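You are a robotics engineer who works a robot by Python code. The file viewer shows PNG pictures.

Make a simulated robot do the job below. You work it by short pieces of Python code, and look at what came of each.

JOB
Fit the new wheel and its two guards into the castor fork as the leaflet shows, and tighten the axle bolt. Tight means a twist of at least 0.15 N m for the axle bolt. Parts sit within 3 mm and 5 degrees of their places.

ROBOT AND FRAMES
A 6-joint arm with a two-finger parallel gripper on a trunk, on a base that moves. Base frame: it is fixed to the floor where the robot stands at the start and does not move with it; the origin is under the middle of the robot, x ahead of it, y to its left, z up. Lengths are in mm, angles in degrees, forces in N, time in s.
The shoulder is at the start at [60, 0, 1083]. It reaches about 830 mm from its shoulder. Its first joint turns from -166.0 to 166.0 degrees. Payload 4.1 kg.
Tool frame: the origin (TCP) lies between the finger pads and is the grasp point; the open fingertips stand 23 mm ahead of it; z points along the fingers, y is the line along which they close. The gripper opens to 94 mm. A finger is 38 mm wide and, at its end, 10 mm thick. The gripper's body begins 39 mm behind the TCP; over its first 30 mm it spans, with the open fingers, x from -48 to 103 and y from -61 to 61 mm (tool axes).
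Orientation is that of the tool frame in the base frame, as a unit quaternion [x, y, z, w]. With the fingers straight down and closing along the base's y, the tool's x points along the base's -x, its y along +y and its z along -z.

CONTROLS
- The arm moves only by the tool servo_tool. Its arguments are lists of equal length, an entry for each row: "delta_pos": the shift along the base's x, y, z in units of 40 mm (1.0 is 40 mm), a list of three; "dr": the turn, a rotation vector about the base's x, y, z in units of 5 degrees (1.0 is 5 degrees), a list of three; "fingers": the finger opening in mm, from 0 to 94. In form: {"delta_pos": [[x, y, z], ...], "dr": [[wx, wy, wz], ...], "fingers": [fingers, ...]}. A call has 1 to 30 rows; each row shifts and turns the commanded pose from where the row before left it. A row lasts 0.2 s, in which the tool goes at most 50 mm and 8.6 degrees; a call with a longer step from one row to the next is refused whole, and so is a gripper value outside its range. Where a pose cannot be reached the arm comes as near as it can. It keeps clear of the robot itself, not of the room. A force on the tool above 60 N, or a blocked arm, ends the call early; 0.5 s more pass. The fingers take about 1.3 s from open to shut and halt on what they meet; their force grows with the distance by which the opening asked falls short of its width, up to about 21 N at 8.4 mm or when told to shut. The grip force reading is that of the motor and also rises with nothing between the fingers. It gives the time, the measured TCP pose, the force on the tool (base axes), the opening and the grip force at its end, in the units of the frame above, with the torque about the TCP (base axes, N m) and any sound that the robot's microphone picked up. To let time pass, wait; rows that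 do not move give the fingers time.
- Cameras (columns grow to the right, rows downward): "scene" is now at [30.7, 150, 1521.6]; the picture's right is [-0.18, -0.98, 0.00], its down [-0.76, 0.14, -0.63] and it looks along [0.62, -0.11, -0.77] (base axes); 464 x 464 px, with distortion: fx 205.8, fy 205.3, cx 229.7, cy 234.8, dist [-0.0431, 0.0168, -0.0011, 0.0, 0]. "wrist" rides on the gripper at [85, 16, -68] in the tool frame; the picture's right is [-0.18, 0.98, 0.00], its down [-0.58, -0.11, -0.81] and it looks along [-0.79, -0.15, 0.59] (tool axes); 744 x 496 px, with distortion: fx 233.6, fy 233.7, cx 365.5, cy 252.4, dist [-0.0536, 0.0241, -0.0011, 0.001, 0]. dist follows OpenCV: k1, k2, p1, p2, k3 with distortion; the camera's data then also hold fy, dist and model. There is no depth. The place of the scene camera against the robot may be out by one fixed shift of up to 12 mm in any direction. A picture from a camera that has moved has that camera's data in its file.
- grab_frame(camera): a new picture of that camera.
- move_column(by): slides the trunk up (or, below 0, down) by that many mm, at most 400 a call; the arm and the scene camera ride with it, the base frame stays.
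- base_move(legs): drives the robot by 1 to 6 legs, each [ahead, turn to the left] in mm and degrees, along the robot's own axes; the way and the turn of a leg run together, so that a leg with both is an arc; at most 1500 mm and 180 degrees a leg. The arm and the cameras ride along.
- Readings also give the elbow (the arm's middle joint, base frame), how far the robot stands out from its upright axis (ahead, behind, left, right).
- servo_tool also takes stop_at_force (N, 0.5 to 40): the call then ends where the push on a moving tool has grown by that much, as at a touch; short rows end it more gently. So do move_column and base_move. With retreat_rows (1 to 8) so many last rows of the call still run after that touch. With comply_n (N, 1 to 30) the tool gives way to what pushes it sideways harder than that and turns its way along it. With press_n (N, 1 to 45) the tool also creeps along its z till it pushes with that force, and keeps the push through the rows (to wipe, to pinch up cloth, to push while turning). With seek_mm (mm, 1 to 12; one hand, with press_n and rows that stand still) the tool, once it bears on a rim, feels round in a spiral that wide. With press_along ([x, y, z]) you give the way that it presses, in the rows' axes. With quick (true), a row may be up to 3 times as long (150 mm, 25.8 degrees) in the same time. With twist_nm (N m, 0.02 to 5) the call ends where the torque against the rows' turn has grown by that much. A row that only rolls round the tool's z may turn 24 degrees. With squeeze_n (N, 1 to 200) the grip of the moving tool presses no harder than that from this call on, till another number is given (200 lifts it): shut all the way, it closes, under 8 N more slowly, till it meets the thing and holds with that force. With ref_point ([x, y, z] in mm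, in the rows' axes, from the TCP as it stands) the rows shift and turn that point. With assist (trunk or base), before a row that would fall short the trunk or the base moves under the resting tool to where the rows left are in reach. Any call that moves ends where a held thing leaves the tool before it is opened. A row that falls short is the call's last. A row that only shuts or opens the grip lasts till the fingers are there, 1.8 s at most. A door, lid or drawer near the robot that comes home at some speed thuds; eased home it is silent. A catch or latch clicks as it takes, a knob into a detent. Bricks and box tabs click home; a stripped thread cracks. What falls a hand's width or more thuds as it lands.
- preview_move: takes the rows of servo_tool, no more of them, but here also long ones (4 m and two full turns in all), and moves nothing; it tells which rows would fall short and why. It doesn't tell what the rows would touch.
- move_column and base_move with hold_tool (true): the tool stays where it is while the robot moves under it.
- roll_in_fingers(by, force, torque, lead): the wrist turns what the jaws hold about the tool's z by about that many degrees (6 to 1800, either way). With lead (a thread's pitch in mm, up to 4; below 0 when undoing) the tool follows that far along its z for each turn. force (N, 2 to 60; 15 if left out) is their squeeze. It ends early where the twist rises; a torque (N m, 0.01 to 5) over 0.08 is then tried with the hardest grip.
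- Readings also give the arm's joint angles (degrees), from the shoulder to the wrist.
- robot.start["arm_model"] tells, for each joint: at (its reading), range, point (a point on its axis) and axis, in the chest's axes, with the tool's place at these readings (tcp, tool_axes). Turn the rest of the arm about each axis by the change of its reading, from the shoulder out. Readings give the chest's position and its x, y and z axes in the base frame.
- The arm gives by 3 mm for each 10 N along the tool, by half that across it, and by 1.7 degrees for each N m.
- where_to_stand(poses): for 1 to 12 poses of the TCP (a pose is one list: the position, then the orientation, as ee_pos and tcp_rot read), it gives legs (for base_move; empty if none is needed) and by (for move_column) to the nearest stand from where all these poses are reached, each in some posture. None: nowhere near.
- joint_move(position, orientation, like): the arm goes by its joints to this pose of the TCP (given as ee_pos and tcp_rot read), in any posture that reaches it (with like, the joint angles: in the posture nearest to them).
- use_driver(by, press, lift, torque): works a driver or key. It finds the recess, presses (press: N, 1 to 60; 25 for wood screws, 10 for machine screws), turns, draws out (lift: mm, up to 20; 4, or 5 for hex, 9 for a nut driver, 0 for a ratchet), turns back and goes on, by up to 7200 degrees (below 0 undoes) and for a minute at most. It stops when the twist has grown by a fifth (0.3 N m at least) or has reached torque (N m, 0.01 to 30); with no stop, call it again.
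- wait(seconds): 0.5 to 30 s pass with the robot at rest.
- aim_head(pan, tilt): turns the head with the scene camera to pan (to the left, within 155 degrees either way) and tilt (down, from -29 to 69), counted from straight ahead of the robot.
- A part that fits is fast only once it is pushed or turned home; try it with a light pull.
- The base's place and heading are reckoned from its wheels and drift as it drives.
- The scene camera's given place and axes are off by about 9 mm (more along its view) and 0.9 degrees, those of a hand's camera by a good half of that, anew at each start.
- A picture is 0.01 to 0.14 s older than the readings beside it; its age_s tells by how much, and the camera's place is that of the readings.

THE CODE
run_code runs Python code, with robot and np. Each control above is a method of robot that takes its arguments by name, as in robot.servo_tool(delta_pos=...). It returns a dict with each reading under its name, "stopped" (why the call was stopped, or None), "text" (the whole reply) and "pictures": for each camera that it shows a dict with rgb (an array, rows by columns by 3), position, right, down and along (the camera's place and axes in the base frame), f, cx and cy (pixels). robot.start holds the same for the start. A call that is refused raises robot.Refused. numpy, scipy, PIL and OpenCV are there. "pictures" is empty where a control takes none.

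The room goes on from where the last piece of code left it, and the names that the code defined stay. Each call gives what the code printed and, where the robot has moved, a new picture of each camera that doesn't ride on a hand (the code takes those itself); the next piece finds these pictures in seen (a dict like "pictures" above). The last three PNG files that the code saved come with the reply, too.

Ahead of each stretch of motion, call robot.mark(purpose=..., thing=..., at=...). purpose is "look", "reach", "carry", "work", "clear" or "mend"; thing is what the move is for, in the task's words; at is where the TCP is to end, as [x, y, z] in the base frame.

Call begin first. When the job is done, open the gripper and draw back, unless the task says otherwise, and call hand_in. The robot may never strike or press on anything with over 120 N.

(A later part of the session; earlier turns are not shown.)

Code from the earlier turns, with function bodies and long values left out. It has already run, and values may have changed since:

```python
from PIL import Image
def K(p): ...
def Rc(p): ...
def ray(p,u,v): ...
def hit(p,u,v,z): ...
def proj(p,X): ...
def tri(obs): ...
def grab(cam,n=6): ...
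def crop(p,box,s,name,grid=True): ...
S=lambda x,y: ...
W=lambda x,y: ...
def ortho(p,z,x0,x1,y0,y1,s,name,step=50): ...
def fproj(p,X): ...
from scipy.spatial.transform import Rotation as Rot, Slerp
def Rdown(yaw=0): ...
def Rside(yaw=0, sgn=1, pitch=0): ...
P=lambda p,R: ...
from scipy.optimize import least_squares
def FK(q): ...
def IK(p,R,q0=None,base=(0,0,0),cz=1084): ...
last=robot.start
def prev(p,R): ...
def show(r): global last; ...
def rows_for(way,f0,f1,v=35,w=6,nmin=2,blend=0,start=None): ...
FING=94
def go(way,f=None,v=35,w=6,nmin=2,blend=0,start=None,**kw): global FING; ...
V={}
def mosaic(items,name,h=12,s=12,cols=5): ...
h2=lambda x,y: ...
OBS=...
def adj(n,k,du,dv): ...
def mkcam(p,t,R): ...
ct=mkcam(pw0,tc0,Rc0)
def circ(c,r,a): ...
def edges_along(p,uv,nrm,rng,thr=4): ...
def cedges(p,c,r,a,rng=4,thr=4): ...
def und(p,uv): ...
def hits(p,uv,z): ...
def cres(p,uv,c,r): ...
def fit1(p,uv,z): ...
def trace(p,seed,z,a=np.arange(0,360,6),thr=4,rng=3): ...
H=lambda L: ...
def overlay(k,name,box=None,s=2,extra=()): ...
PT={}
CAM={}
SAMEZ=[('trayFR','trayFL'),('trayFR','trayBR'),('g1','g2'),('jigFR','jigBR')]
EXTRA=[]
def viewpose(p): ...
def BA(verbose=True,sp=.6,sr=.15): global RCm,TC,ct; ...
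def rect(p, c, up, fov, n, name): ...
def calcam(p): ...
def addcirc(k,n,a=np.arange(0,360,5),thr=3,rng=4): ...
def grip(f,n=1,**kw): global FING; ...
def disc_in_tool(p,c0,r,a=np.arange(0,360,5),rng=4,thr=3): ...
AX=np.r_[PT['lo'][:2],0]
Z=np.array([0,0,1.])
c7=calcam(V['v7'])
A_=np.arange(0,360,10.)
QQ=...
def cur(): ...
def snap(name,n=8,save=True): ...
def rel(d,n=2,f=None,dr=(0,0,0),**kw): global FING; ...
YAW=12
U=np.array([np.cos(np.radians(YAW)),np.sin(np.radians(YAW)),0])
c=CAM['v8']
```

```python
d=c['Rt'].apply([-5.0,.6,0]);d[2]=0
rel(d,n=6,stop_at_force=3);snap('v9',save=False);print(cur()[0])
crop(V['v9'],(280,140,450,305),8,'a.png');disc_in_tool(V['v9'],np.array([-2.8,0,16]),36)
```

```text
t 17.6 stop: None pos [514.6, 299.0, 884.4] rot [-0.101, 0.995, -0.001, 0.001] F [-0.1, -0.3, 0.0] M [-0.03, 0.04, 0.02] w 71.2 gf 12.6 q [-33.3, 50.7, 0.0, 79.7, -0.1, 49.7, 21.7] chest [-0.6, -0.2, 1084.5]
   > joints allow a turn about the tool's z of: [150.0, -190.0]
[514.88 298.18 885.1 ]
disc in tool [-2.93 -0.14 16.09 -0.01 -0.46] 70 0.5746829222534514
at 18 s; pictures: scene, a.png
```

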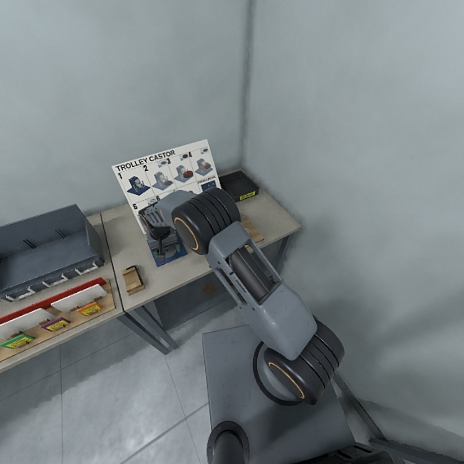

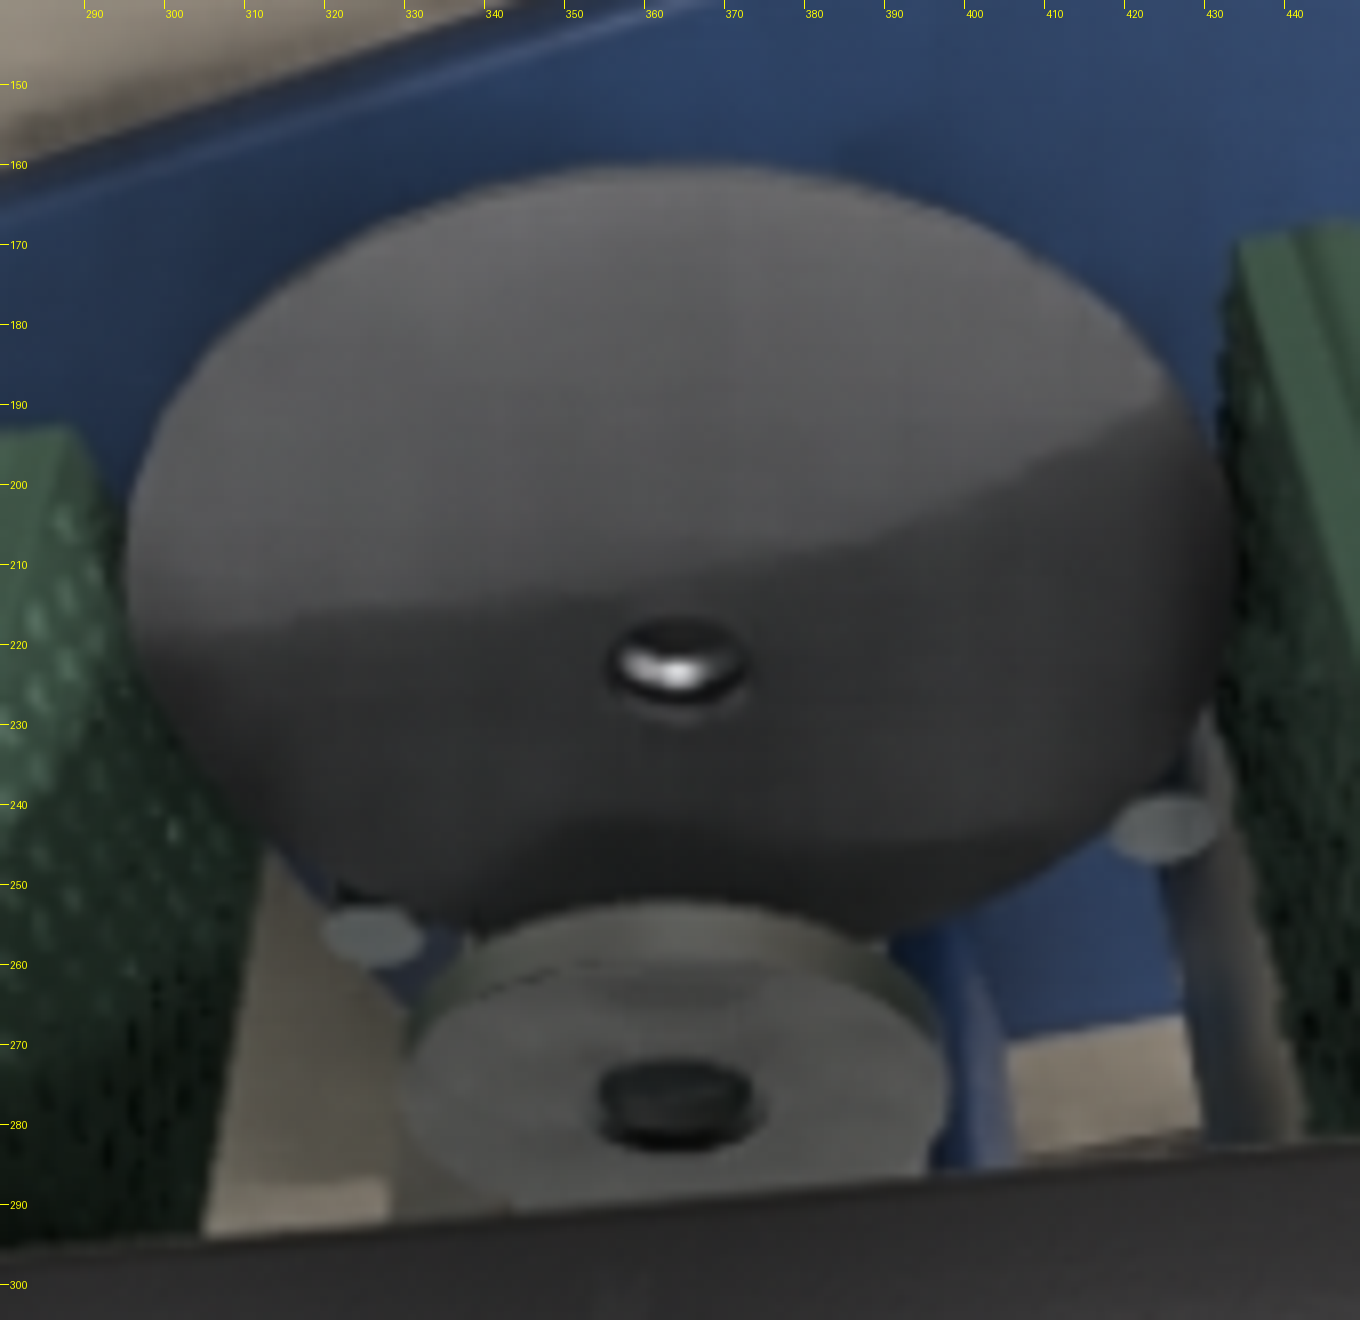

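```python
robot.mark(purpose='clear',thing='first guard',at=[480,290,950])
grip(84);snap('v10',save=False);crop(V['v10'],(280,140,450,305),8,'a.png');disc_in_tool(V['v10'],np.array([-2.8,0,16]),36)
nT=np.array([.946,.324,0])
# tray underside / table height, table edge
print('tray bottom corner',tri([(CAM['v5'],271.3,64.2),(CAM['v6'],156.2,122.4),(CAM['v1'],588,55.7),(CAM['v0'],618.3,65.4)]))
for k,uv in(('v5',h2(400,88)),('v6',h2(400,108)),('v7',h2(400,115)),('v1',h2(700,201)),('v1',h2(1100,66))): print(k,(PT['wh']-hit(CAM[k],*uv,818.5))@nT)
c=CAM['v7'];A2=np.arange(90,230,5.)
overlay(c,'b.png',(10,190,240,330),6,[fproj(c,circ(PT['tyre']-1.5*Z,50,A2)),fproj(c,circ(PT['tyre']-20.5*Z,50,A2)),fproj(c,circ(PT['tyre'],36,A_))])
for x in(20,24,28):
    d=und(ct,[(213,301.5),(513,275.5),(191.5,361.5),(541.5,348),(138,494),(607,494)])@Rc(ct).T;print(x,(TC+d*((x-TC[0])/d[:,0])[:,None])[:,1:].tolist().__repr__()[:0],np.round(TC+d*((x-TC[0])/d[:,0])[:,None])[:,1:].tolist())
dirv=lambda y:np.array([np.cos(np.radians(y)),np.sin(np.radians(y)),0])
WH=np.r_[PT['wh'][:2],0]
for y in(10,15,19):
    for dd in(90,60.5): print(y,dd,IK(WH-dd*dirv(y)+860*Z,Rside(y,-1),[0,60,0,120,0,-90,90]))
for dd in(135,60.5):print(IK(AX-dd*dirv(8)+884*Z,Rside(8,-1),[-40,60,0,100,40,-90,90]))
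```

```text
t 18.4 stop: None pos [514.6, 299.1, 884.3] rot [-0.101, 0.995, -0.001, 0.001] F [0.6, 0.6, -0.3] M [-0.03, -0.01, 0.05] w 83.9 gf 0.1 q [-33.3, 50.7, 0.0, 79.6, -0.1, 49.7, 21.7] chest [-0.6, -0.2, 1084.5]
   > mean force: [-0.13, -0.08, 0.05]
   > joints allow a turn about the tool's z of: [150.0, -190.0]
disc in tool [-2.85 -0.22 15.79  0.38 -0.66] 70 0.564903756644636
tray bottom corner (array([458.95, 130.27, 818.37]), [array([ 0.1, -0.1]), array([-0.2, -0.1]), array([-0.2,  0.2]), array([0. , 0.1])])
v5 87.50572821309375
v6 87.89164237263053
v7 85.30960622632169
v1 84.17473655994
v1 89.73665098048798
20  [[-52.0, -35.0], [49.0, -35.0], [-51.0, -56.0], [48.0, -56.0], [-50.0, -84.0], [48.0, -80.0]]
24  [[-47.0, -37.0], [47.0, -37.0], [-47.0, -56.0], [47.0, -57.0], [-46.0, -83.0], [46.0, -79.0]]
28  [[-43.0, -40.0], [45.0, -39.0], [-42.0, -57.0], [45.0, -57.0], [-42.0, -82.0], [45.0, -79.0]]
10 90 (array([ -12.14,   63.56,    0.  ,  135.13,    2.26, -108.68,  -89.28]), 0.0)
10 60.5 (array([ -11.89,   62.5 ,    0.  ,  130.78,    1.94, -103.27,  -89.55]), 0.0)
15 90 (array([  -6.15,   63.5 ,    0.  ,  134.94,   -9.32, -108.21,  -92.93]), 0.0)
15 60.5 (array([  -7.18,   62.47,    0.  ,  130.62,   -8.02, -102.96,  -91.81]), 0.0)
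19 90 (array([  -1.54,   63.31,    0.  ,  134.33,  -18.27, -106.8 ,  -95.45]), 0.0)
19 60.5 (array([  -3.52,   62.39,    0.  ,  130.1 ,  -15.84, -102.03,  -93.38]), 0.0)
(array([-46.99,  25.22,   0.  , 118.66, 113.51, -22.92, 172.  ]), 222.1)
(array([-42.01,  35.57,   0.  , 105.08, 110.29, -22.49, 172.  ]), 206.2)
at 18 s; pictures: scene, a.png, b.png
```

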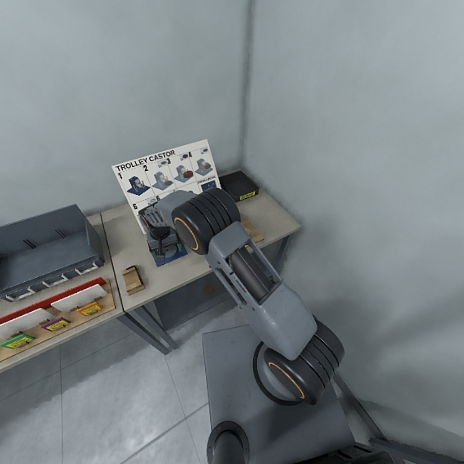

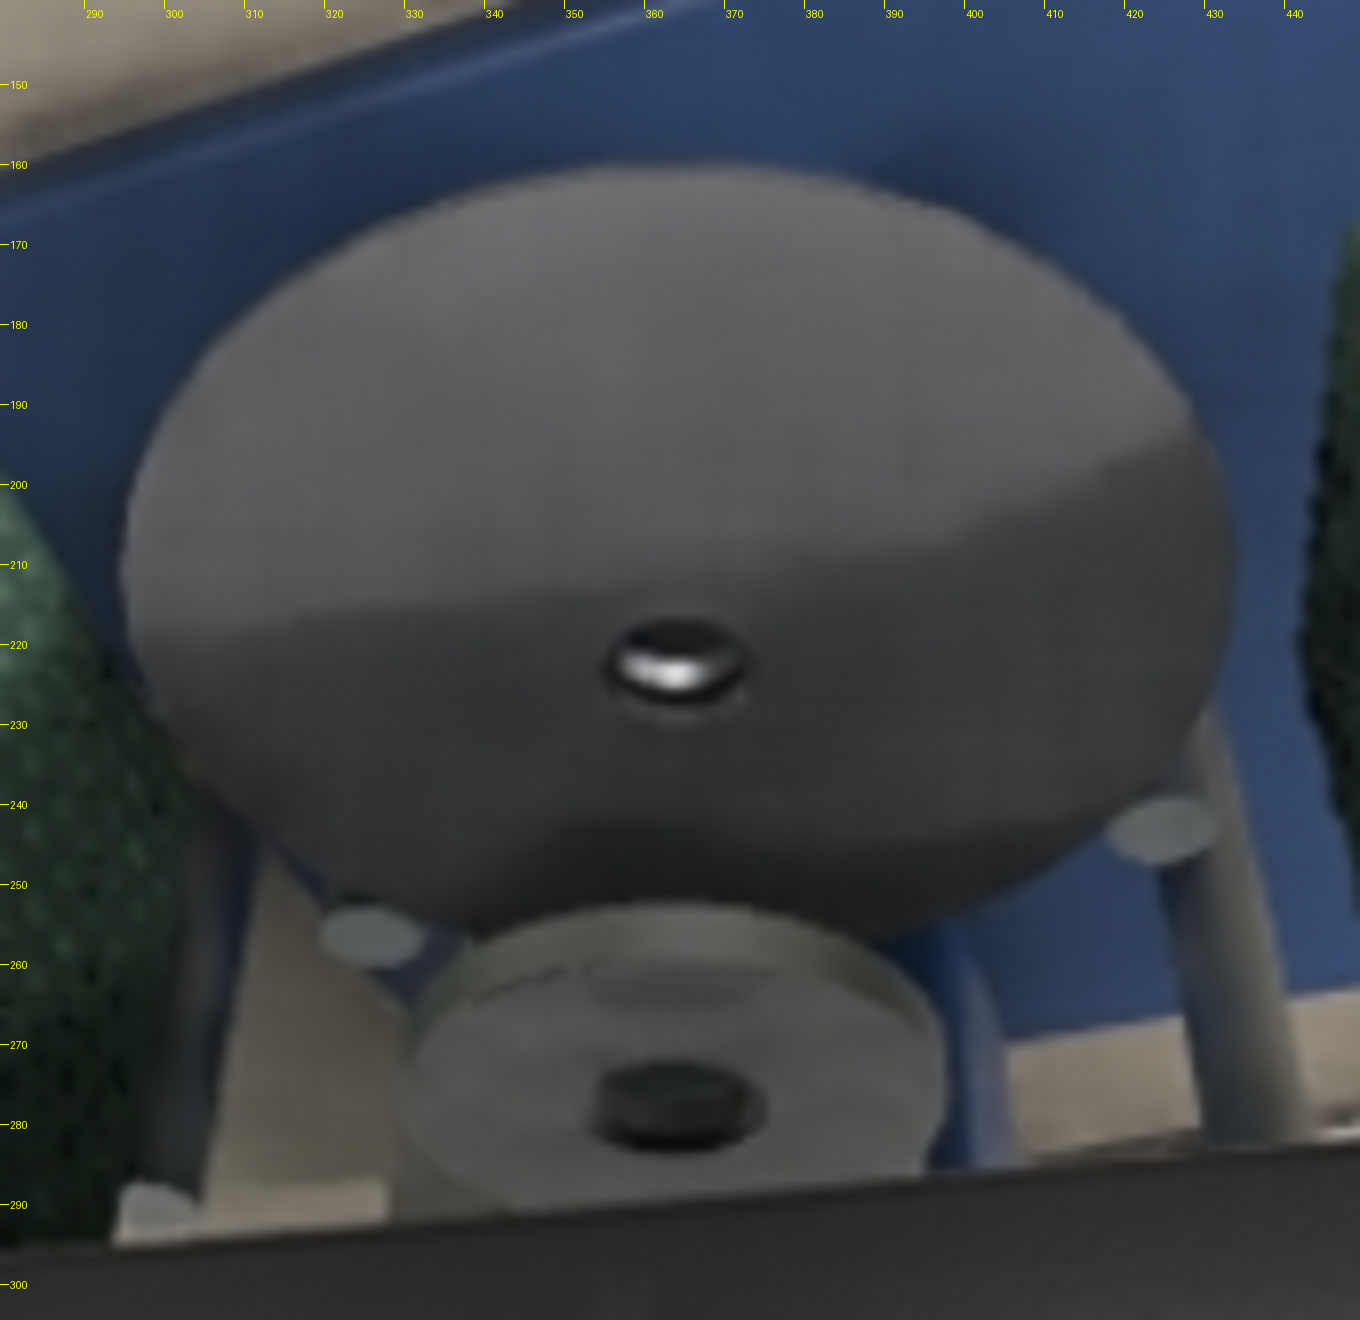

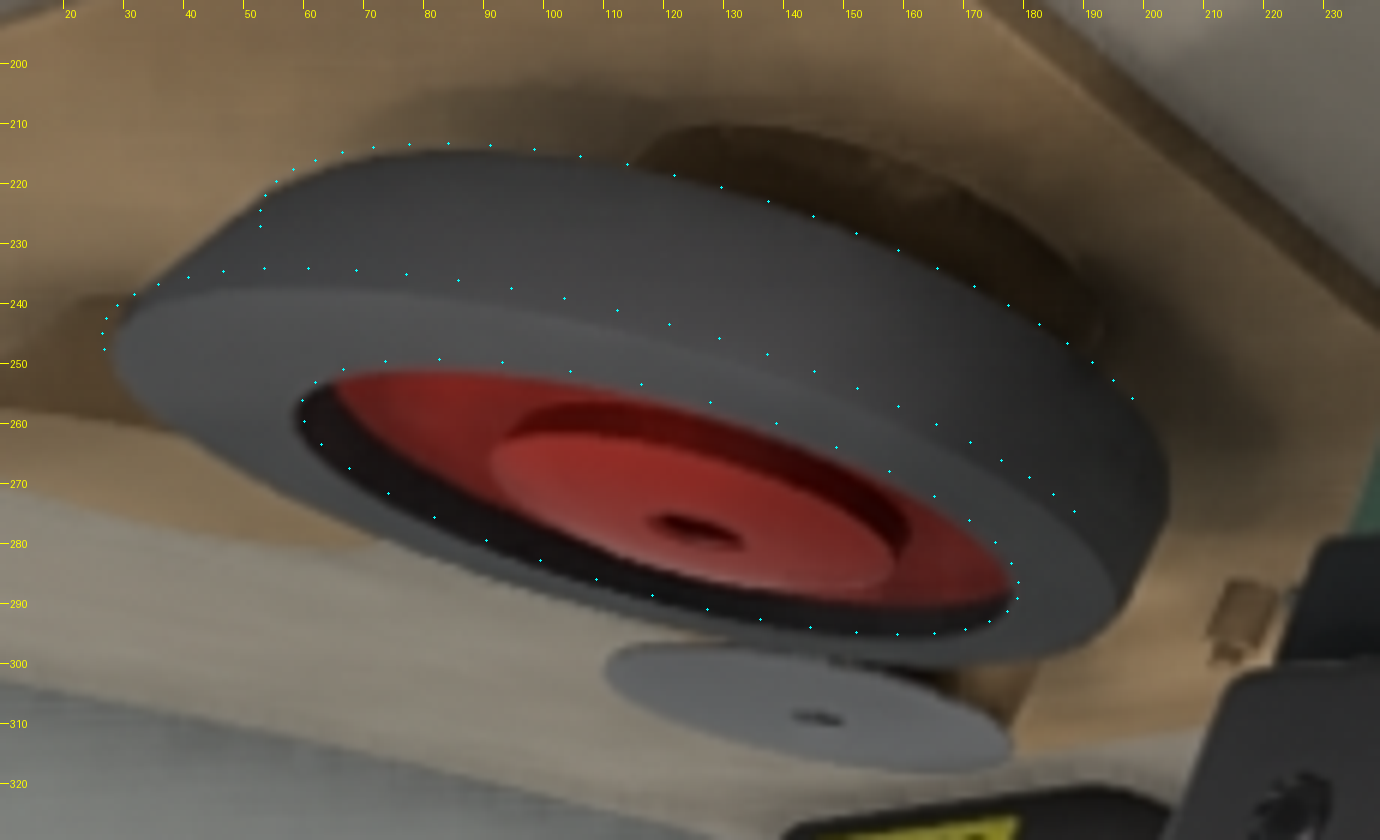

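```python
def hand_pts(w):
    g=lambda a,b,n:np.linspace(a,b,n)
    def box(x,y,z): return np.array(np.meshgrid(x,y,z)).reshape(3,-1).T
    L=[box(g(-19,19,3),s*g(w/2,w/2+10,2),g(3,23,3)) for s in(1,-1)]+[box(g(-19,19,3),s*g(w/2,w/2+14,2),g(-39,3,4)) for s in(1,-1)]
    L+=[box(g(-48,48,5),g(-50,50,5),g(-220,-39,8)),box(g(48,105,3),g(-30,60,4),g(-110,-45,3))]
    return np.vstack(L)
def clear(p,R,w,skip=()):
    X=p+R.apply(hand_pts(w));D={}
    def cyl(c,r,zt): return np.hypot(np.maximum(np.linalg.norm(X[:,:2]-c[:2],axis=1)-r,0),np.maximum(X[:,2]-zt,0)).min()
    D['table']=np.hypot(np.maximum((WH-X)@nT-86,0),np.maximum(X[:,2]-825,0)).min()
    D['wheel']=cyl(WH,50,872);D['fork']=min(cyl(AX,16,905),cyl(AX,37,871),cyl(AX+[80,5,0],50,912),cyl(PT['tallL'],4,892),cyl(PT['tallR'],4,892));D['key']=min(cyl(np.array([480,440]),45,855),cyl(np.array([420,420]),45,855));D['bolt']=cyl(PT['bolt'],22,882)
    for s in skip:D.pop(s)
    k=min(D,key=D.get);return k,round(D[k],1)
OFF=np.array([0,-.5,1082.5])
def FKw(q):p,R,_=FK(q);return p+OFF,Rot.from_matrix(R)
def IKw(p,R,q0):return IK(np.array(p)-[0,-.5,0],R,q0,cz=1082.5)
from scipy.interpolate import PchipInterpolator
def jpath(qs,v=38,w=7):
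    qs=np.array(qs,float);s=np.r_[0,np.cumsum(np.abs(np.diff(qs,axis=0)).max(1)**.6)];f=PchipInterpolator(s,qs);t=np.linspace(0,s[-1],300);F=[FKw(q) for q in f(t)]
    c=np.r_[0,np.cumsum([max(np.linalg.norm(F[i+1][0]-F[i][0])/v,np.degrees((F[i+1][1]*F[i][1].inv()).magnitude())/w) for i in range(299)])]
    n=int(np.ceil(c[-1]))+2;sp=np.minimum(np.minimum(np.arange(1,n+1),np.arange(n,0,-1)),3.);Q=f(np.interp(np.r_[0,np.cumsum(sp)]/sp.sum()*c[-1],c,t));F=[FKw(q) for q in Q]
    return Q,F,dict(delta_pos=[((F[i+1][0]-F[i][0])/40).tolist() for i in range(n)],dr=[((F[i+1][1]*F[i][1].inv()).as_rotvec(degrees=True)/5).tolist() for i in range(n)])
qa=IKw(*cur(),last['joint angles'])[0];qb=IKw(AX-15*U+945*Z,Rdown(12),qa)[0]
qe=IKw(WH-100*dirv(15)+864*Z,Rside(15,-1),[-6,63,0,135,-9,-108,-93])[0];print(qe)
qm=(qb+qe)/2;qm[4]=0;qm[1]-=10;qm[3]+=5
Q,F,rows=jpath([qa,qb,qm,qe],w=7.5);print(len(F))
for q,(p,R) in zip(Q,F):print(q.round(0),p.round(0),clear(p,R,84 if q[5]>20 else 36))
print(robot.preview_move(**rows,fingers=[84]*len(rows['dr']))['text'])
for dd in(135,60.5):print(IKw(AX-dd*dirv(8)+884*Z,Rside(8,-1),[-40,60,0,100,40,-90,-90]))
```

```text
[  -5.87   62.81    0.    137.1    -9.7  -109.65  -93.29]
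23
[-33.  51.   0.  80.  -0.  50.  22.] [515. 298. 885.] ('fork', np.float64(4.4))
[-33.  49.   0.  80.  -0.  51.  22.] [513. 299. 897.] ('fork', np.float64(5.2))
[-34.  46.   0.  81.  -0.  53.  22.] [510. 299. 923.] ('fork', np.float64(14.0))
[-34.  42.   0.  85.  -0.  54.  21.] [498. 290. 937.] ('fork', np.float64(24.2))
[-32.  42.   0.  90.  -0.  44.  14.] [502. 275. 910.] ('fork', np.float64(8.6))
[-30.  42.   0.  94.  -0.  34.   8.] [512. 263. 894.] ('fork', np.float64(0.0))
[-29.  42.   0.  98.  -0.  25.   1.] [522. 253. 882.] ('fork', np.float64(0.0))
[-27.  42.   0. 101.  -0.  16.  -5.] [531. 242. 874.] ('fork', np.float64(0.0))
[-26.  42.   0. 104.  -0.   7. -11.] [540. 231. 870.] ('fork', np.float64(0.0))
[-24.  43.   0. 107.  -0.  -1. -17.] [548. 220. 868.] ('fork', np.float64(0.0))
[-23.  43.   0. 109.  -0. -10. -23.] [554. 208. 868.] ('wheel', np.float64(0.0))
[-21.  43.   0. 112.  -0. -18. -29.] [559. 195. 870.] ('table', np.float64(0.0))
[-20.  43.   0. 115.  -0. -26. -35.] [562. 183. 875.] ('table', np.float64(0.0))
[-19.  43.   0. 117.  -0. -35. -41.] [563. 169. 879.] ('table', np.float64(0.0))
[-17.  44.   0. 120.  -0. -43. -47.] [560. 155. 881.] ('table', np.float64(0.0))
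[-16.  45.   0. 123.  -1. -52. -53.] [554. 141. 879.] ('table', np.float64(0.0))
[-14.  47.   0. 125.  -2. -61. -59.] [544. 128. 876.] ('table', np.float64(0.0))
[-13.  49.   0. 128.  -3. -70. -65.] [530. 115. 872.] ('table', np.float64(0.0))
[-11.  52.   0. 130.  -5. -79. -72.] [513. 102. 868.] ('table', np.float64(0.0))
[ -9.  55.   0. 132.  -6. -89. -79.] [492.  90. 864.] ('wheel', np.float64(0.0))
[ -8.  59.   0. 135.  -8. -99. -86.] [469.  79. 863.] ('wheel', np.float64(1.3))
[  -6.   62.    0.  136.   -9. -106.  -91.] [452.  71. 863.] ('table', np.float64(6.5))
[  -6.   63.    0.  137.  -10. -110.  -93.] [443.  67. 864.] ('table', np.float64(11.0))
every row is in reach
(array([-59.83,  56.95,   0.  , 126.87,  51.89, -92.36, -86.99]), 0.0)
(array([-50.09,  58.06,   0.  , 117.52,  42.17, -86.72, -92.96]), 0.0)
at 18 s; pictures: scene
```

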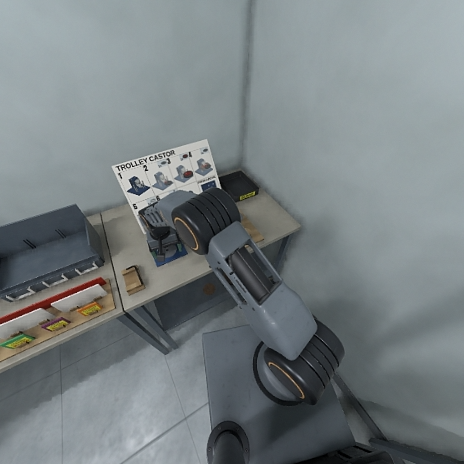

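```python
def via(p,tilt,q6,q0):
    # tool z tilted outward from straight down by tilt, in the arm's plane
    def f(x):
        q=[x[0],x[1],0,x[2],0,180-tilt-x[1]-x[2],q6];return FKw(q)[0]-p
    x=least_squares(f,[q0[0],q0[1],q0[3]]).x;return np.array([x[0],x[1],0,x[2],0,180-tilt-x[1]-x[2],q6])
qb=IKw(AX-25*U+935*Z,Rdown(12),qa)[0]
q1=via(np.array([440,215,950]),30,-15,qb);q2=via(np.array([425,115,915]),65,-60,q1)
Q,F,rows=jpath([qa,qb,q1,q2,qe],w=7.5);n=len(F)-1;print(n)
fing=[84]*5+[36]*(n-5)
for q,(p,R),w_ in zip(Q[1:],F[1:],fing):print(q.round(0),p.round(0),clear(p,R,84 if q[5]>-20 else 36))
print(robot.preview_move(**rows,fingers=fing)['text'])
```

```text
22
[-34.  49.   0.  81.  -0.  51.  22.] [511. 299. 897.] ('fork', np.float64(4.8))
[-34.  45.   0.  83.  -0.  52.  22.] [502. 297. 920.] ('fork', np.float64(21.3))
[-34.  38.   0.  91.  -0.  50.  20.] [482. 284. 948.] ('fork', np.float64(32.3))
[-33.  32.   0. 100.  -0.  42.  14.] [470. 269. 957.] ('fork', np.float64(43.5))
[-33.  27.   0. 107.  -0.  34.   8.] [462. 257. 960.] ('fork', np.float64(52.1))
[-32.  24.   0. 113.  -0.  26.   2.] [455. 245. 960.] ('fork', np.float64(60.2))
[-31.  21.   0. 119.  -0.  18.  -4.] [448. 234. 958.] ('fork', np.float64(68.3))
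[-30.  19.   0. 125.  -0.   9. -10.] [443. 223. 955.] ('fork', np.float64(75.9))
[-29.  19.   0. 129.   0.   0. -17.] [439. 212. 948.] ('wheel', np.float64(73.7))
[-28.  19.   0. 134.   0.  -9. -23.] [436. 199. 937.] ('wheel', np.float64(63.3))
[-26.  21.   0. 138.   0. -20. -30.] [431. 184. 926.] ('table', np.float64(64.1))
[-25.  23.   0. 142.   0. -31. -37.] [426. 167. 918.] ('table', np.float64(53.9))
[-23.  25.   0. 146.   0. -41. -43.] [422. 151. 912.] ('table', np.float64(48.2))
[-21.  27.   0. 148.   0. -51. -50.] [420. 136. 911.] ('table', np.float64(46.7))
[-19.  30.   0. 149.   0. -60. -56.] [422. 123. 912.] ('table', np.float64(48.0))
[-17.  33.   0. 150.  -0. -69. -61.] [426. 113. 916.] ('table', np.float64(51.4))
[-15.  36.   0. 149.  -1. -77. -67.] [432. 103. 917.] ('wheel', np.float64(44.3))
[-13.  41.   0. 148.  -2. -85. -73.] [436.  95. 912.] ('wheel', np.float64(36.2))
[-11.  48.   0. 145.  -4. -93. -80.] [440.  86. 901.] ('wheel', np.float64(29.2))
[  -8.   55.    0.  142.   -7. -101.  -86.] [443.  77. 884.] ('wheel', np.float64(27.0))
[  -7.   60.    0.  139.   -9. -107.  -91.] [443.  71. 871.] ('table', np.float64(16.8))
[  -6.   63.    0.  137.  -10. -110.  -93.] [443.  67. 864.] ('table', np.float64(11.0))
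would fall short: row 14, 15, 16 (row 14: joint 3 at its end (1 is at the shoulder); short by 7.0 mm and 3.0 degrees; another posture of the arm reaches the last pose; with assist the robot looks for a place from which the rows are in reach)
at 18 s; pictures: scene
```

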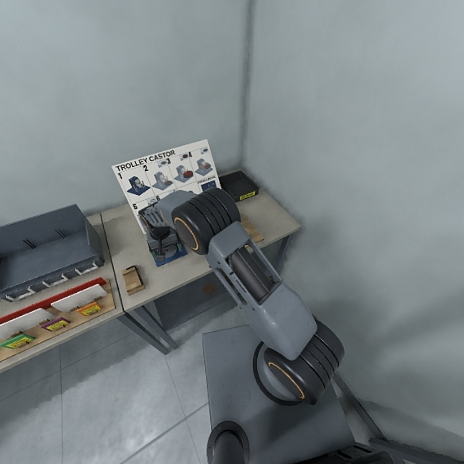

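```python
q2=via(np.array([440,140,908]),65,-60,q1)
Q,F,rows=jpath([qa,qb,q1,q2,qe],w=7.5);n=len(F)-1
fing=[84]*4+[34]*(n-4)
cl=[clear(p,R,84 if q[5]>-20 else 36)[1] for q,(p,R) in zip(Q[1:],F[1:])];print(np.array(cl),Q[:,3].max())
t=robot.preview_move(**rows,fingers=fing)['text'];print(t)
if t.startswith('every') and min(cl[1:])>10:
    robot.mark(purpose='reach',thing='new wheel',at=(WH-60*dirv(15)+860*Z).tolist())
    show(robot.servo_tool(**rows,fingers=fing));FING=34;snap('v11');print(cur()[0],(cur()[1]*Rside(15,-1).inv()).as_rotvec(degrees=True))
```

```text
[ 4.8 21.4 32.2 43.2 52.4 61.4 70.2 77.5 74.1 66.3 58.6 57.7 49.  43.4
 41.5 40.8 33.6 23.9 18.9 20.4 14.9 11. ] 145.19098934702268
every row is in reach
t 23.2 stop: None pos [443.8, 67.8, 864.5] rot [0.564, -0.428, 0.43, -0.56] F [-0.6, 0.9, -0.8] M [0.0, -0.03, 0.03] w 34.5 gf 0.1 q [-5.5, 62.6, 0.0, 137.3, -10.2, -109.3, -93.8] chest [-0.6, -0.4, 1084.5]
   > joints allow a turn about the tool's z of: [260.0, -70.0]
[444.01  66.85 865.8 ] [-0.36  0.11  0.23]
at 23 s; pictures: scene, v11.png
```

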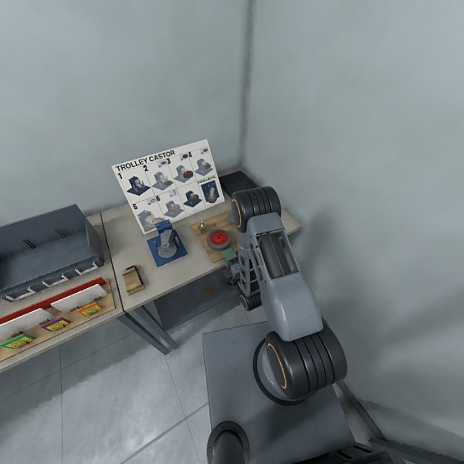

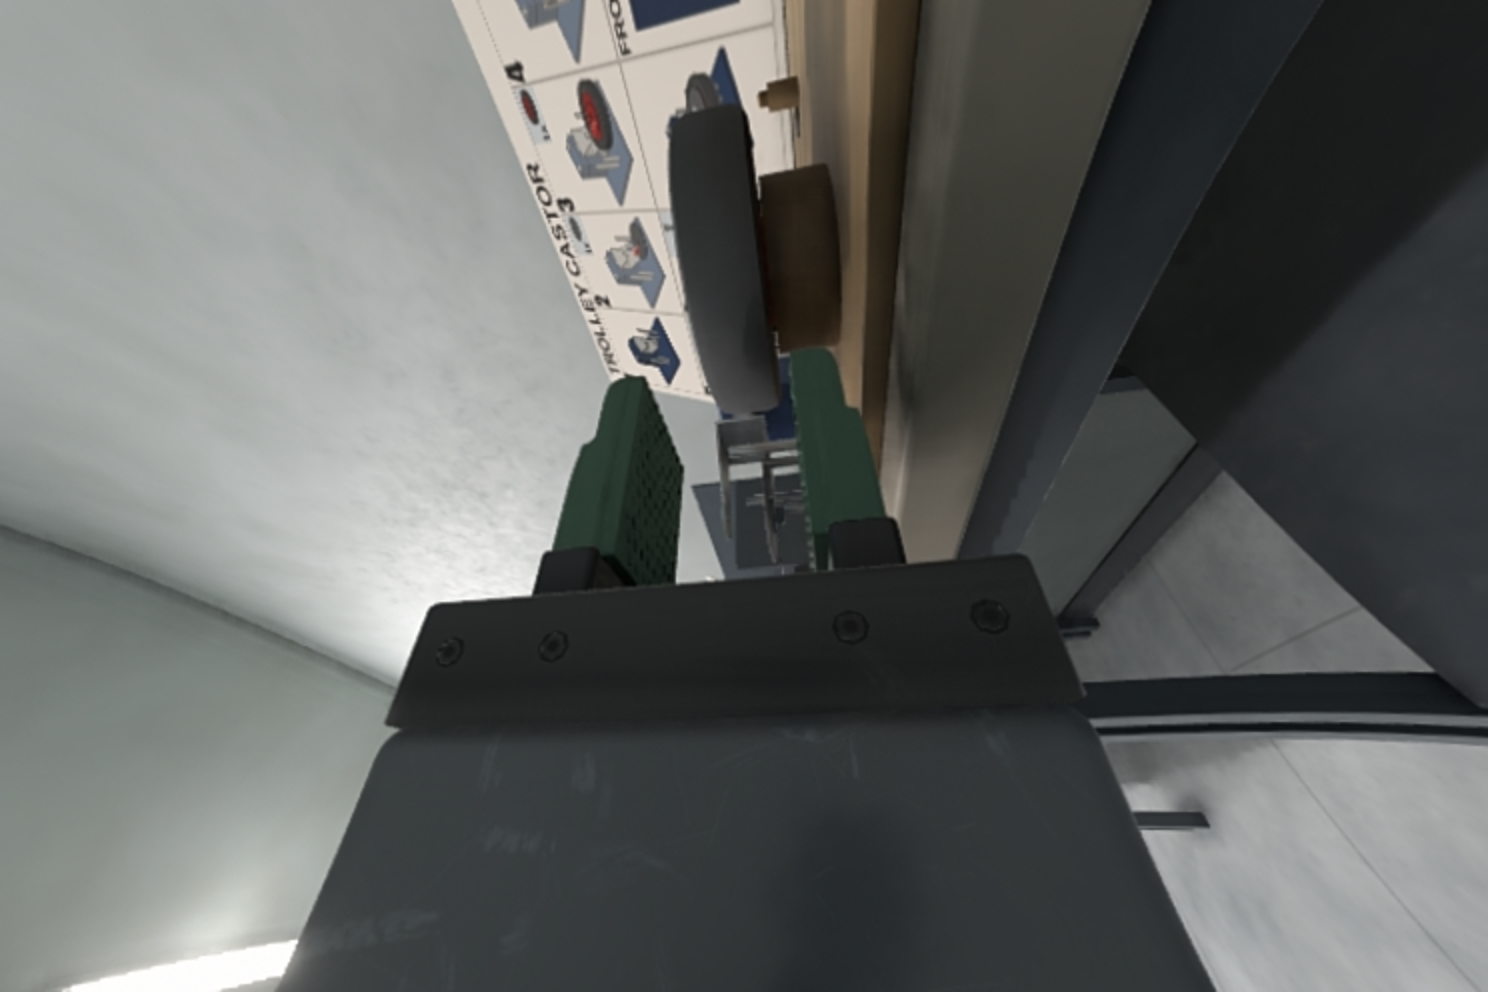

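```python
c=calcam(V['v11']);print(c['position'],c['tt'])
A2=np.arange(140,310,4.)
overlay(c,'a.png',(310,30,450,215),7,[fproj(c,circ(WH+871*Z,49.2,A2)),fproj(c,circ(WH+849*Z,49.2,A2)),fproj(c,circ(WH+824.4*Z,29,A2))])
overlay(c,'b.png',(345,200,415,295),13,[fproj(c,circ(PT['up'],15,A_)),fproj(c,circ(PT['lo']+1.8*Z,36,A_)),fproj(c,[PT['tallR'],PT['tallL']])])
```

```text
[399.53 -34.97 850.46] [444.15  66.21 866.67]
at 23 s; pictures: a.png, b.png
```

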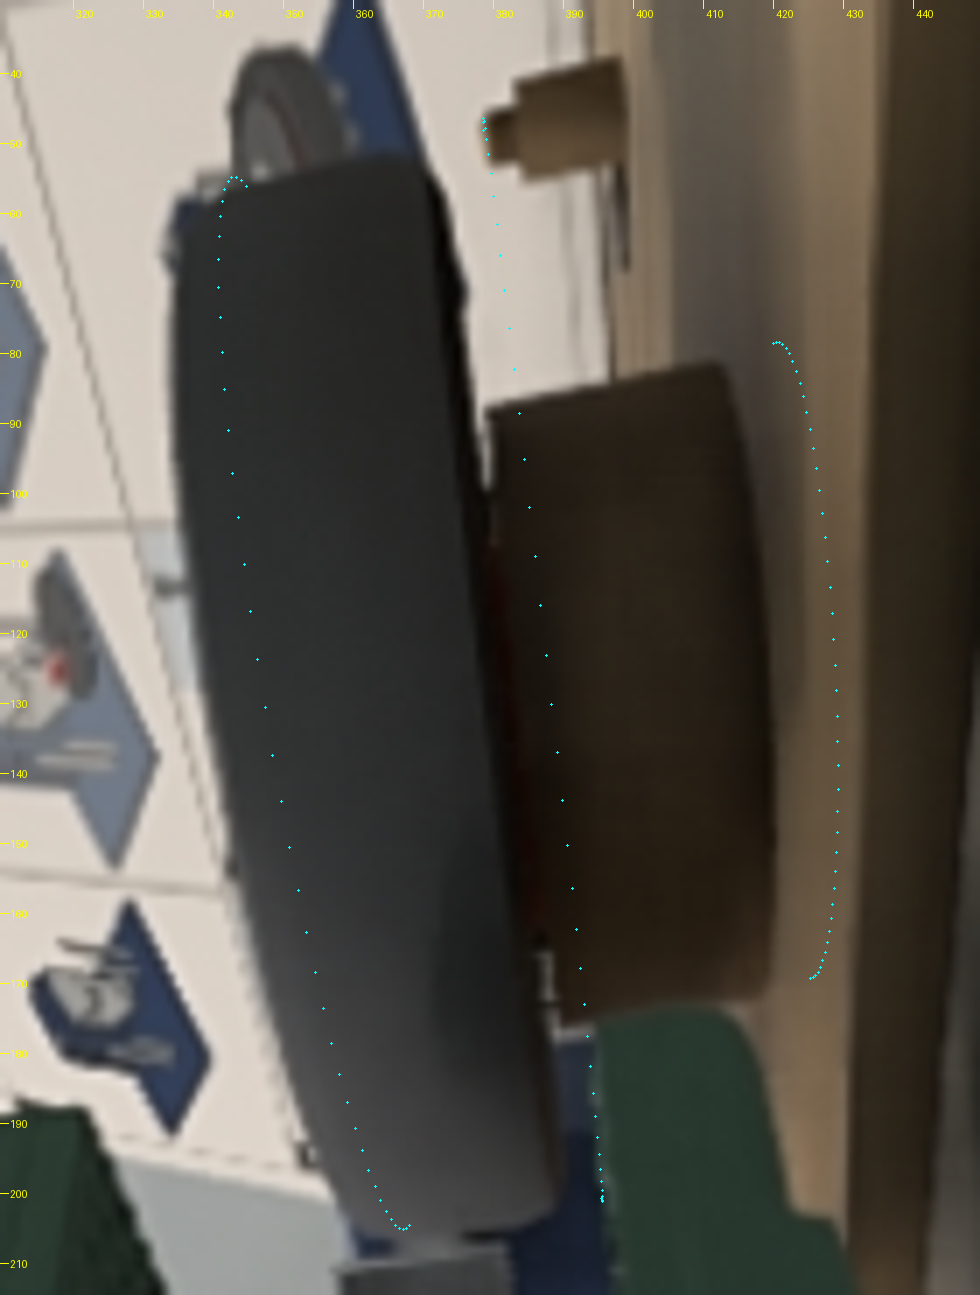

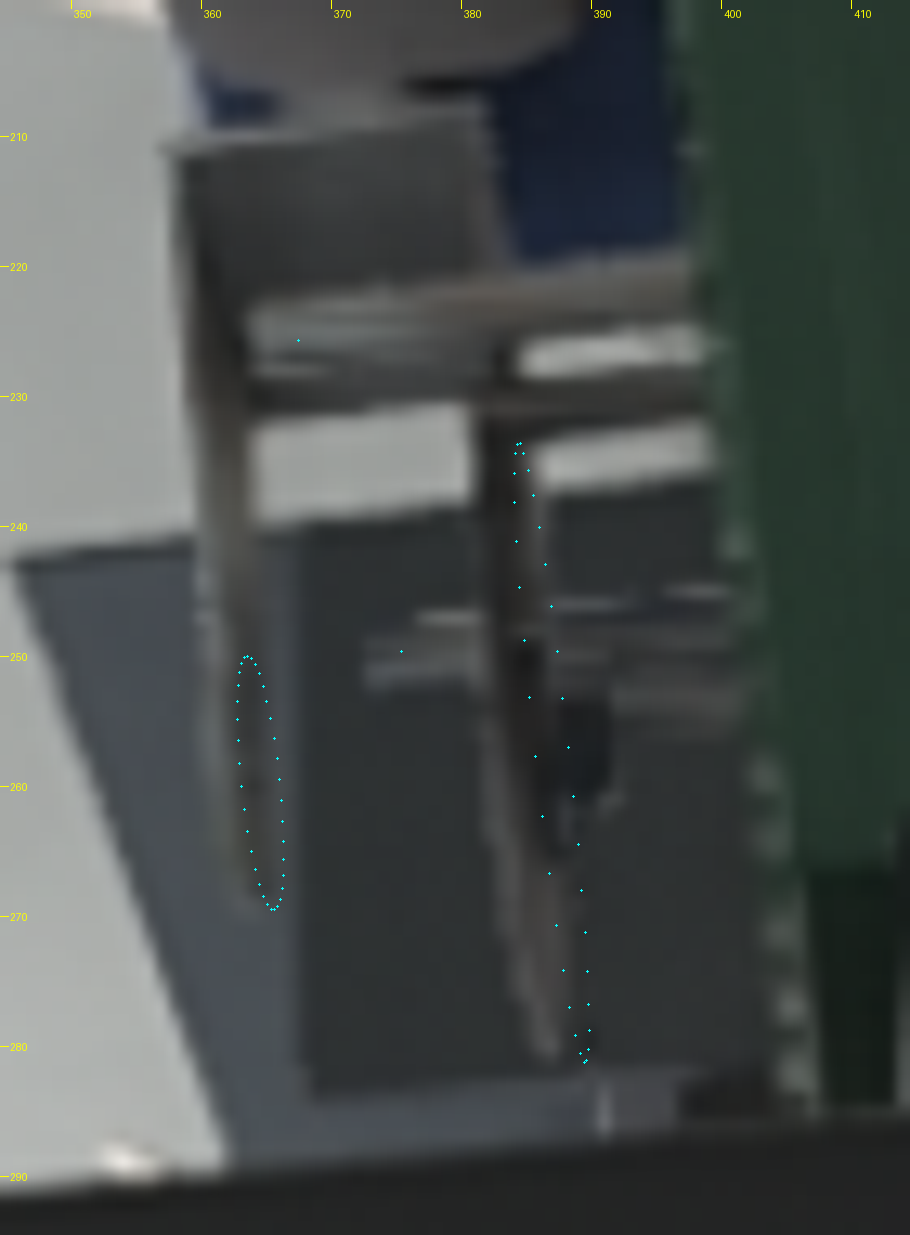

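```python
def zedge(c,cen,r,z0,a,rng=4,thr=2):
    # height of a circle's edge seen nearly edge-on, by azimuth
    out=[]
    for ai in a:
        X=circ(np.r_[cen[:2],z0],r,np.array([ai],float));q=fproj(c,X)[0];n=fproj(c,X+Z)[0]-q;s=np.linalg.norm(n)
        e=edges_along(c,[q],[n/s],rng,thr);out.append(z0+(e[0]-q)@n/s**2 if len(e) else np.nan)
    return np.array(out)
A3=np.arange(165,286,10.)
print('top',zedge(c,WH,49.2,874.5,A3));print('bot',zedge(c,WH,49.2,853.5,A3,rng=2.5,thr=1));print('tray',zedge(c,WH,28.5,829.5,A3))
print('ped top',zedge(c,WH,28.5,851,[290,295,300],rng=2))
```

```text
top [875.51 875.33 875.61 875.81 875.76 876.46 875.73 875.82 875.65 875.38
 875.   875.75 875.26]
bot [854.06 854.3  852.43 852.48 854.24 854.16 854.2  854.13 852.46 852.46
 852.49 852.85 854.01]
tray [829.57 829.7  829.69 829.75 829.81 829.8  829.85 829.73 829.73 829.79
 829.85 829.98 829.92]
ped top [851.64 851.77 851.72]
at 23 s; pictures: none, as the robot has not moved
```

```python
def sil(c,cen,r,z,side,rng=6):
    # tangent direction (horizontal) to an upright cylinder's outline at height z
    o=c['position'];d=(cen-o)[:2];D=np.linalg.norm(d);a=np.arctan2(d[1],d[0])+side*np.arcsin(r/D);L=np.sqrt(D*D-r*r)
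    f=lambda a:np.r_[o[:2]+L*np.array([np.cos(a),np.sin(a)]),z];q=fproj(c,f(a))[0];n=fproj(c,f(a+.001))[0]-q;s=np.linalg.norm(n)
    e=edges_along(c,[q],[n/s],rng,1.5)
    return a+.001*((e[0]-q)@n/s**2) if len(e) else np.nan
def cylfit(c,cen,r,zs,rng=6):
    al=np.array([sil(c,cen,r,z,1,rng) for z in zs]);ar=np.array([sil(c,cen,r,z,-1,rng) for z in zs]);print(np.degrees(al),np.degrees(ar));al,ar=np.nanmedian(al),np.nanmedian(ar)
    D=r/np.sin((al-ar)/2);a=(al+ar)/2;return c['position'][:2]+D*np.array([np.cos(a),np.sin(a)])
wc=cylfit(c,WH,49.2,[857,860,863,866,869,872]);print(wc,WH)
wc=np.r_[(wc+WH[:2])/2,0]
tg=wc-61.5*dirv(15)+864.8*Z
go([(wc-85*dirv(15)+864.8*Z,Rside(15,-1)),(tg,None)],v=12,start=(c['tt'],cur()[1]),stop_at_force=4);snap('v12');c=calcam(V['v12']);print(c['tt'],tg,(c['Rt']*Rside(15,-1).inv()).as_rotvec(degrees=True))
overlay(c,'a.png',(290,60,470,300),5,[fproj(c,circ(wc+875.6*Z,49.2,A2)),fproj(c,circ(wc+854.2*Z,49.2,A2)),fproj(c,circ(wc+829.8*Z,28.5,A2))])
A3=np.arange(240,296,7.);print('top',zedge(c,wc,49.2,875.5,A3));print('bot',zedge(c,wc,49.2,854.5,A3,rng=2.5,thr=1));print('tray',zedge(c,wc,28.5,829.5,A3))
```

```text
[57.73 57.78 58.18 58.61 58.56 58.64] [27.61 27.49 27.55 27.55 27.55 27.14]
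[535.03  91.22] [540.01  93.08   0.  ]
t 25.0 stop: None pos [477.9, 78.3, 863.4] rot [-0.559, 0.433, -0.431, 0.561] F [0.4, -0.6, 0.3] M [0.0, 0.0, 0.03] w 34.5 gf 0.1 q [-7.6, 61.8, 0.0, 131.8, -7.4, -103.6, -91.5] chest [-0.5, -0.2, 1084.5]
   > joints allow a turn about the tool's z of: [260.0, -80.0]
[478.08  77.91 863.93] [478.12  76.23 864.8 ] [ 0.3   0.12 -0.35]
top [874.11 874.83 873.97 873.91 873.98 874.51 875.89 877.25]
bot [853.62 853.62 853.66 853.65 853.59    nan    nan 854.69]
tray [829.74 829.6  829.6  829.6  829.6  829.55 829.6  829.35]
at 25 s; pictures: scene, v12.png, a.png
```

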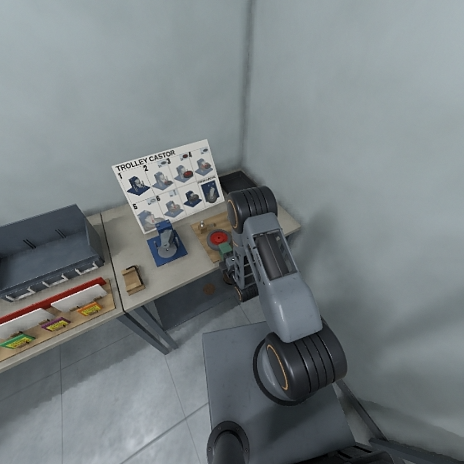

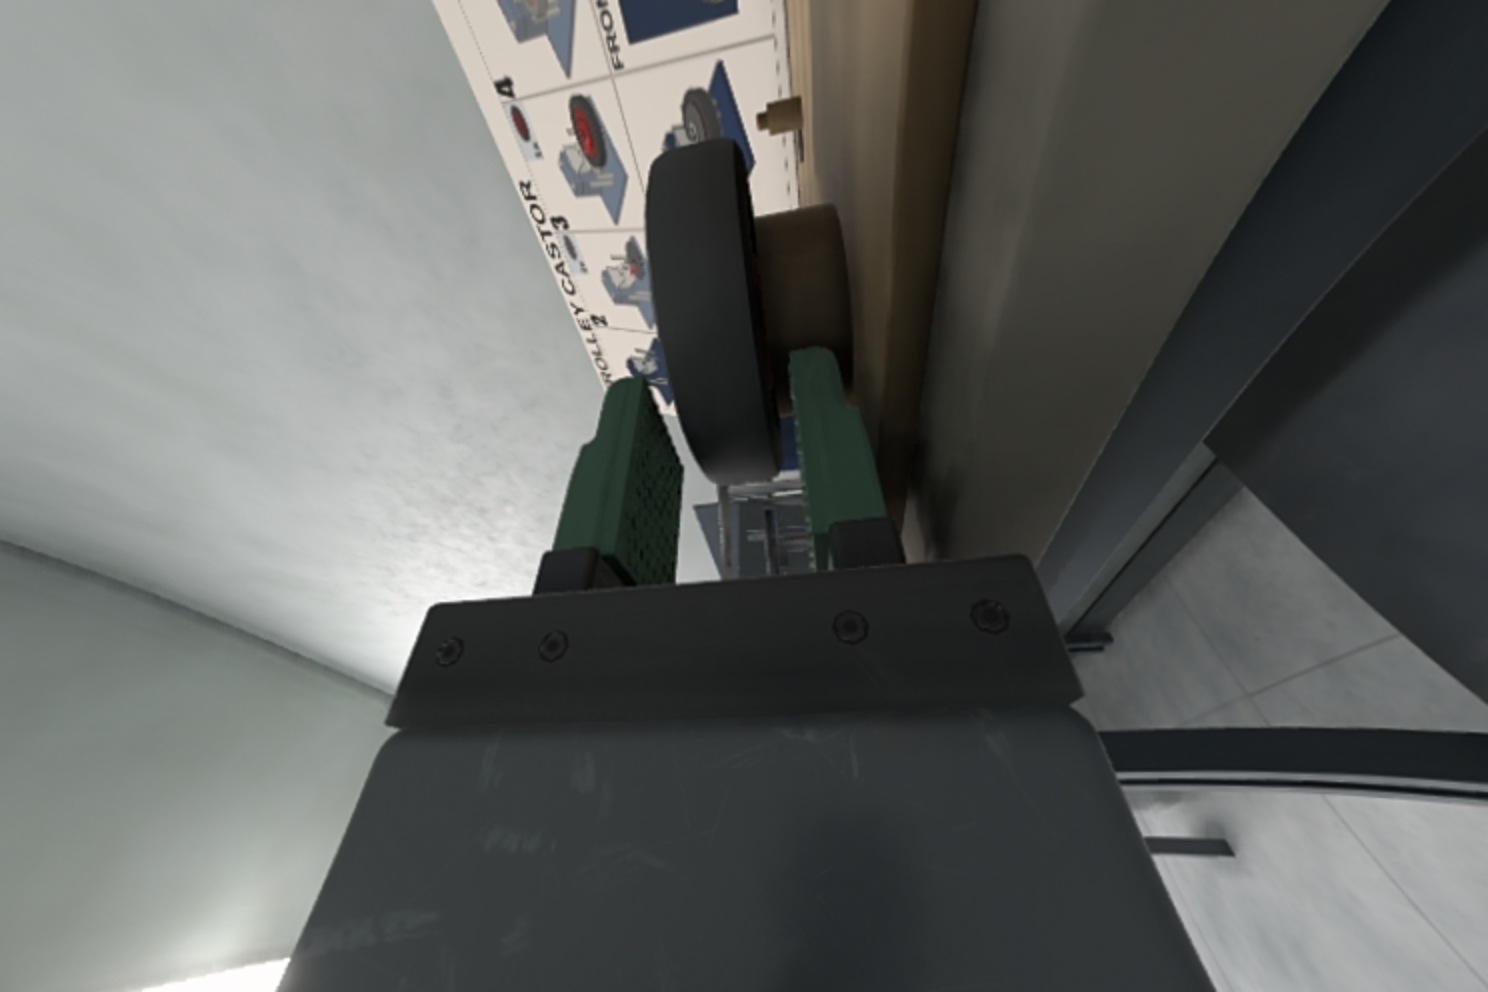

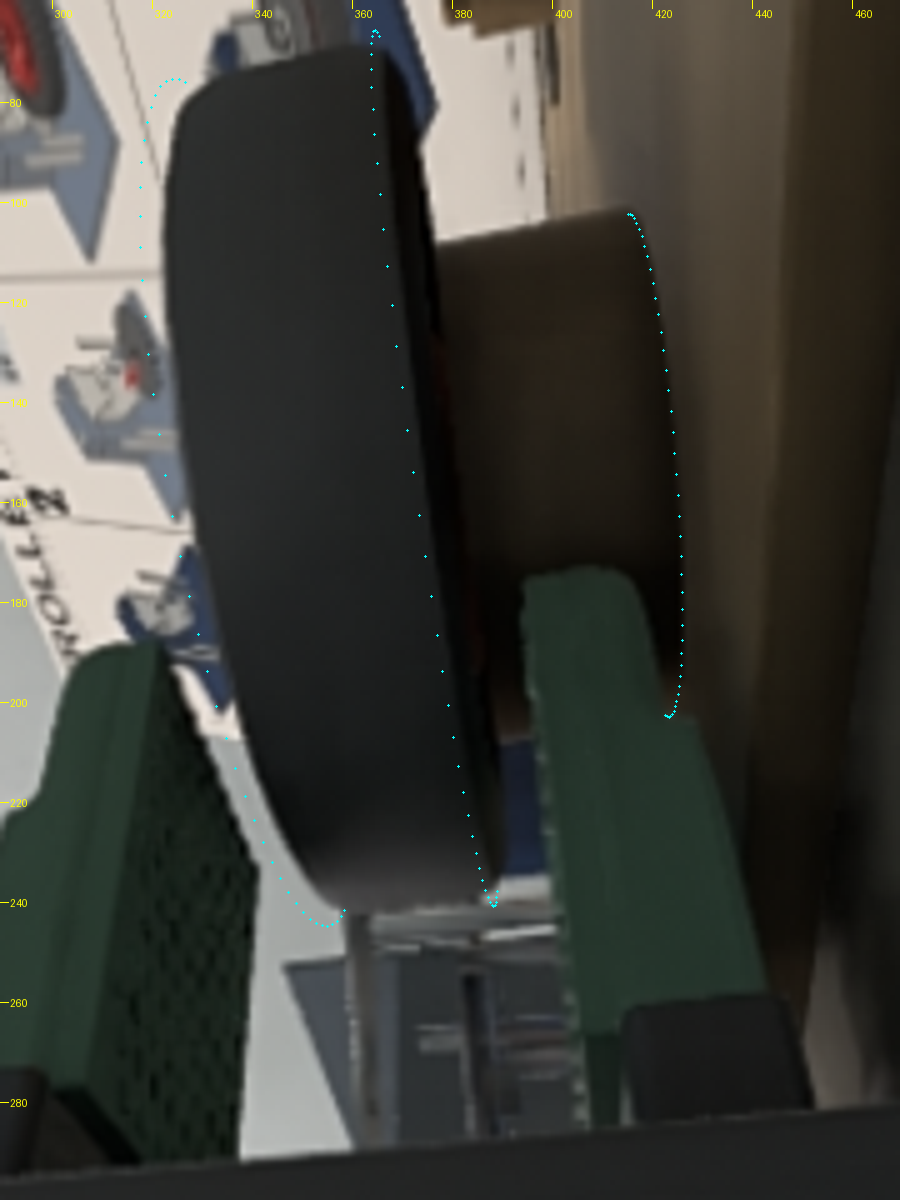

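```python
for k in('v11','v12'):
    c=calcam(V[k]);w2=np.r_[cylfit(c,wc,50,[862,864,866],5),0];print(k,w2)
    A3=np.arange(200,281,10.);zt=zedge(c,w2,48.7,875.5,A3,rng=3);zb=zedge(c,w2,48.7,854.2,A3,rng=2,thr=1);print(zt,zb)
    print('in tool',c['Rt'].inv().apply(w2+(np.nanmedian(zt)+np.nanmedian(zb))/2*Z-c['tt']))
```

```text
[58.2  58.13 58.61] [27.54 27.54 27.55]
v11 [538.14  93.71   0.  ]
[875.44 875.62 875.67 875.78 875.61 875.61 875.44 875.22 876.14] [854.26 854.2  854.2  854.2  854.1  853.99 854.15 854.09    nan]
in tool [-1.92  1.39 97.92]
[65.66 65.59 65.76] [29.32 29.36 29.33]
v12 [540.88  95.57   0.  ]
[875.39 875.25 874.91 875.36 875.22 874.99 875.07 874.92 874.75] [853.8  853.72 853.69 853.71 853.58 853.63 853.62 853.61 853.59]
in tool [-1.21 -0.45 65.22]
at 25 s; pictures: none, as the robot has not moved
```

```python
for k,sides in(('v0',(1,-1)),('v1',(1,)),('v2',(-1,)),('v3',(-1,)),('v5',(-1,)),('v6',(1,-1)),('v7',(1,-1))):
    c=CAM[k];d=(WH-c['position'])[:2]
    for s in sides: print(k,s,np.array([np.linalg.norm(d)*np.sin(abs(sil(c,WH,49.5,z,s,3)-np.arctan2(d[1],d[0]))) for z in(852,856,860,864,868)]))
c=calcam(V['v12']);crop(c,(335,205,405,260),14,'a.png')
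for nm in ('v10',):
    cc=calcam(V[nm]);print('post dia',np.linalg.norm(hit(cc,319.5,256.4,870)-hit(cc,332.3,256.4,870)),np.linalg.norm(hit(cc,417.9,243.9,870)-hit(cc,431.5,242.5,870)))
```

```text
v0 1 [49.5  49.85 49.76 49.76 49.75]
v0 -1 [49.36 46.36 47.19 50.71 50.44]
v1 1 [49.82 49.94 49.99 50.05 49.92]
v2 -1 [49.69 49.78 49.96 49.99 49.9 ]
v3 -1 [49.88 49.92 49.96 49.81 49.72]
v5 -1 [49.85 49.78 49.84 49.78 49.77]
v6 1 [49.41 49.41 49.5  49.5  49.5 ]
v6 -1 [49.7  49.74 49.74 49.68 49.77]
v7 1 [49.58 49.5  49.5  49.42 49.42]
v7 -1 [49.86 49.89 49.88 49.86 49.99]
post dia 8.169244355179012 7.887683520211185
at 25 s; pictures: a.png
```

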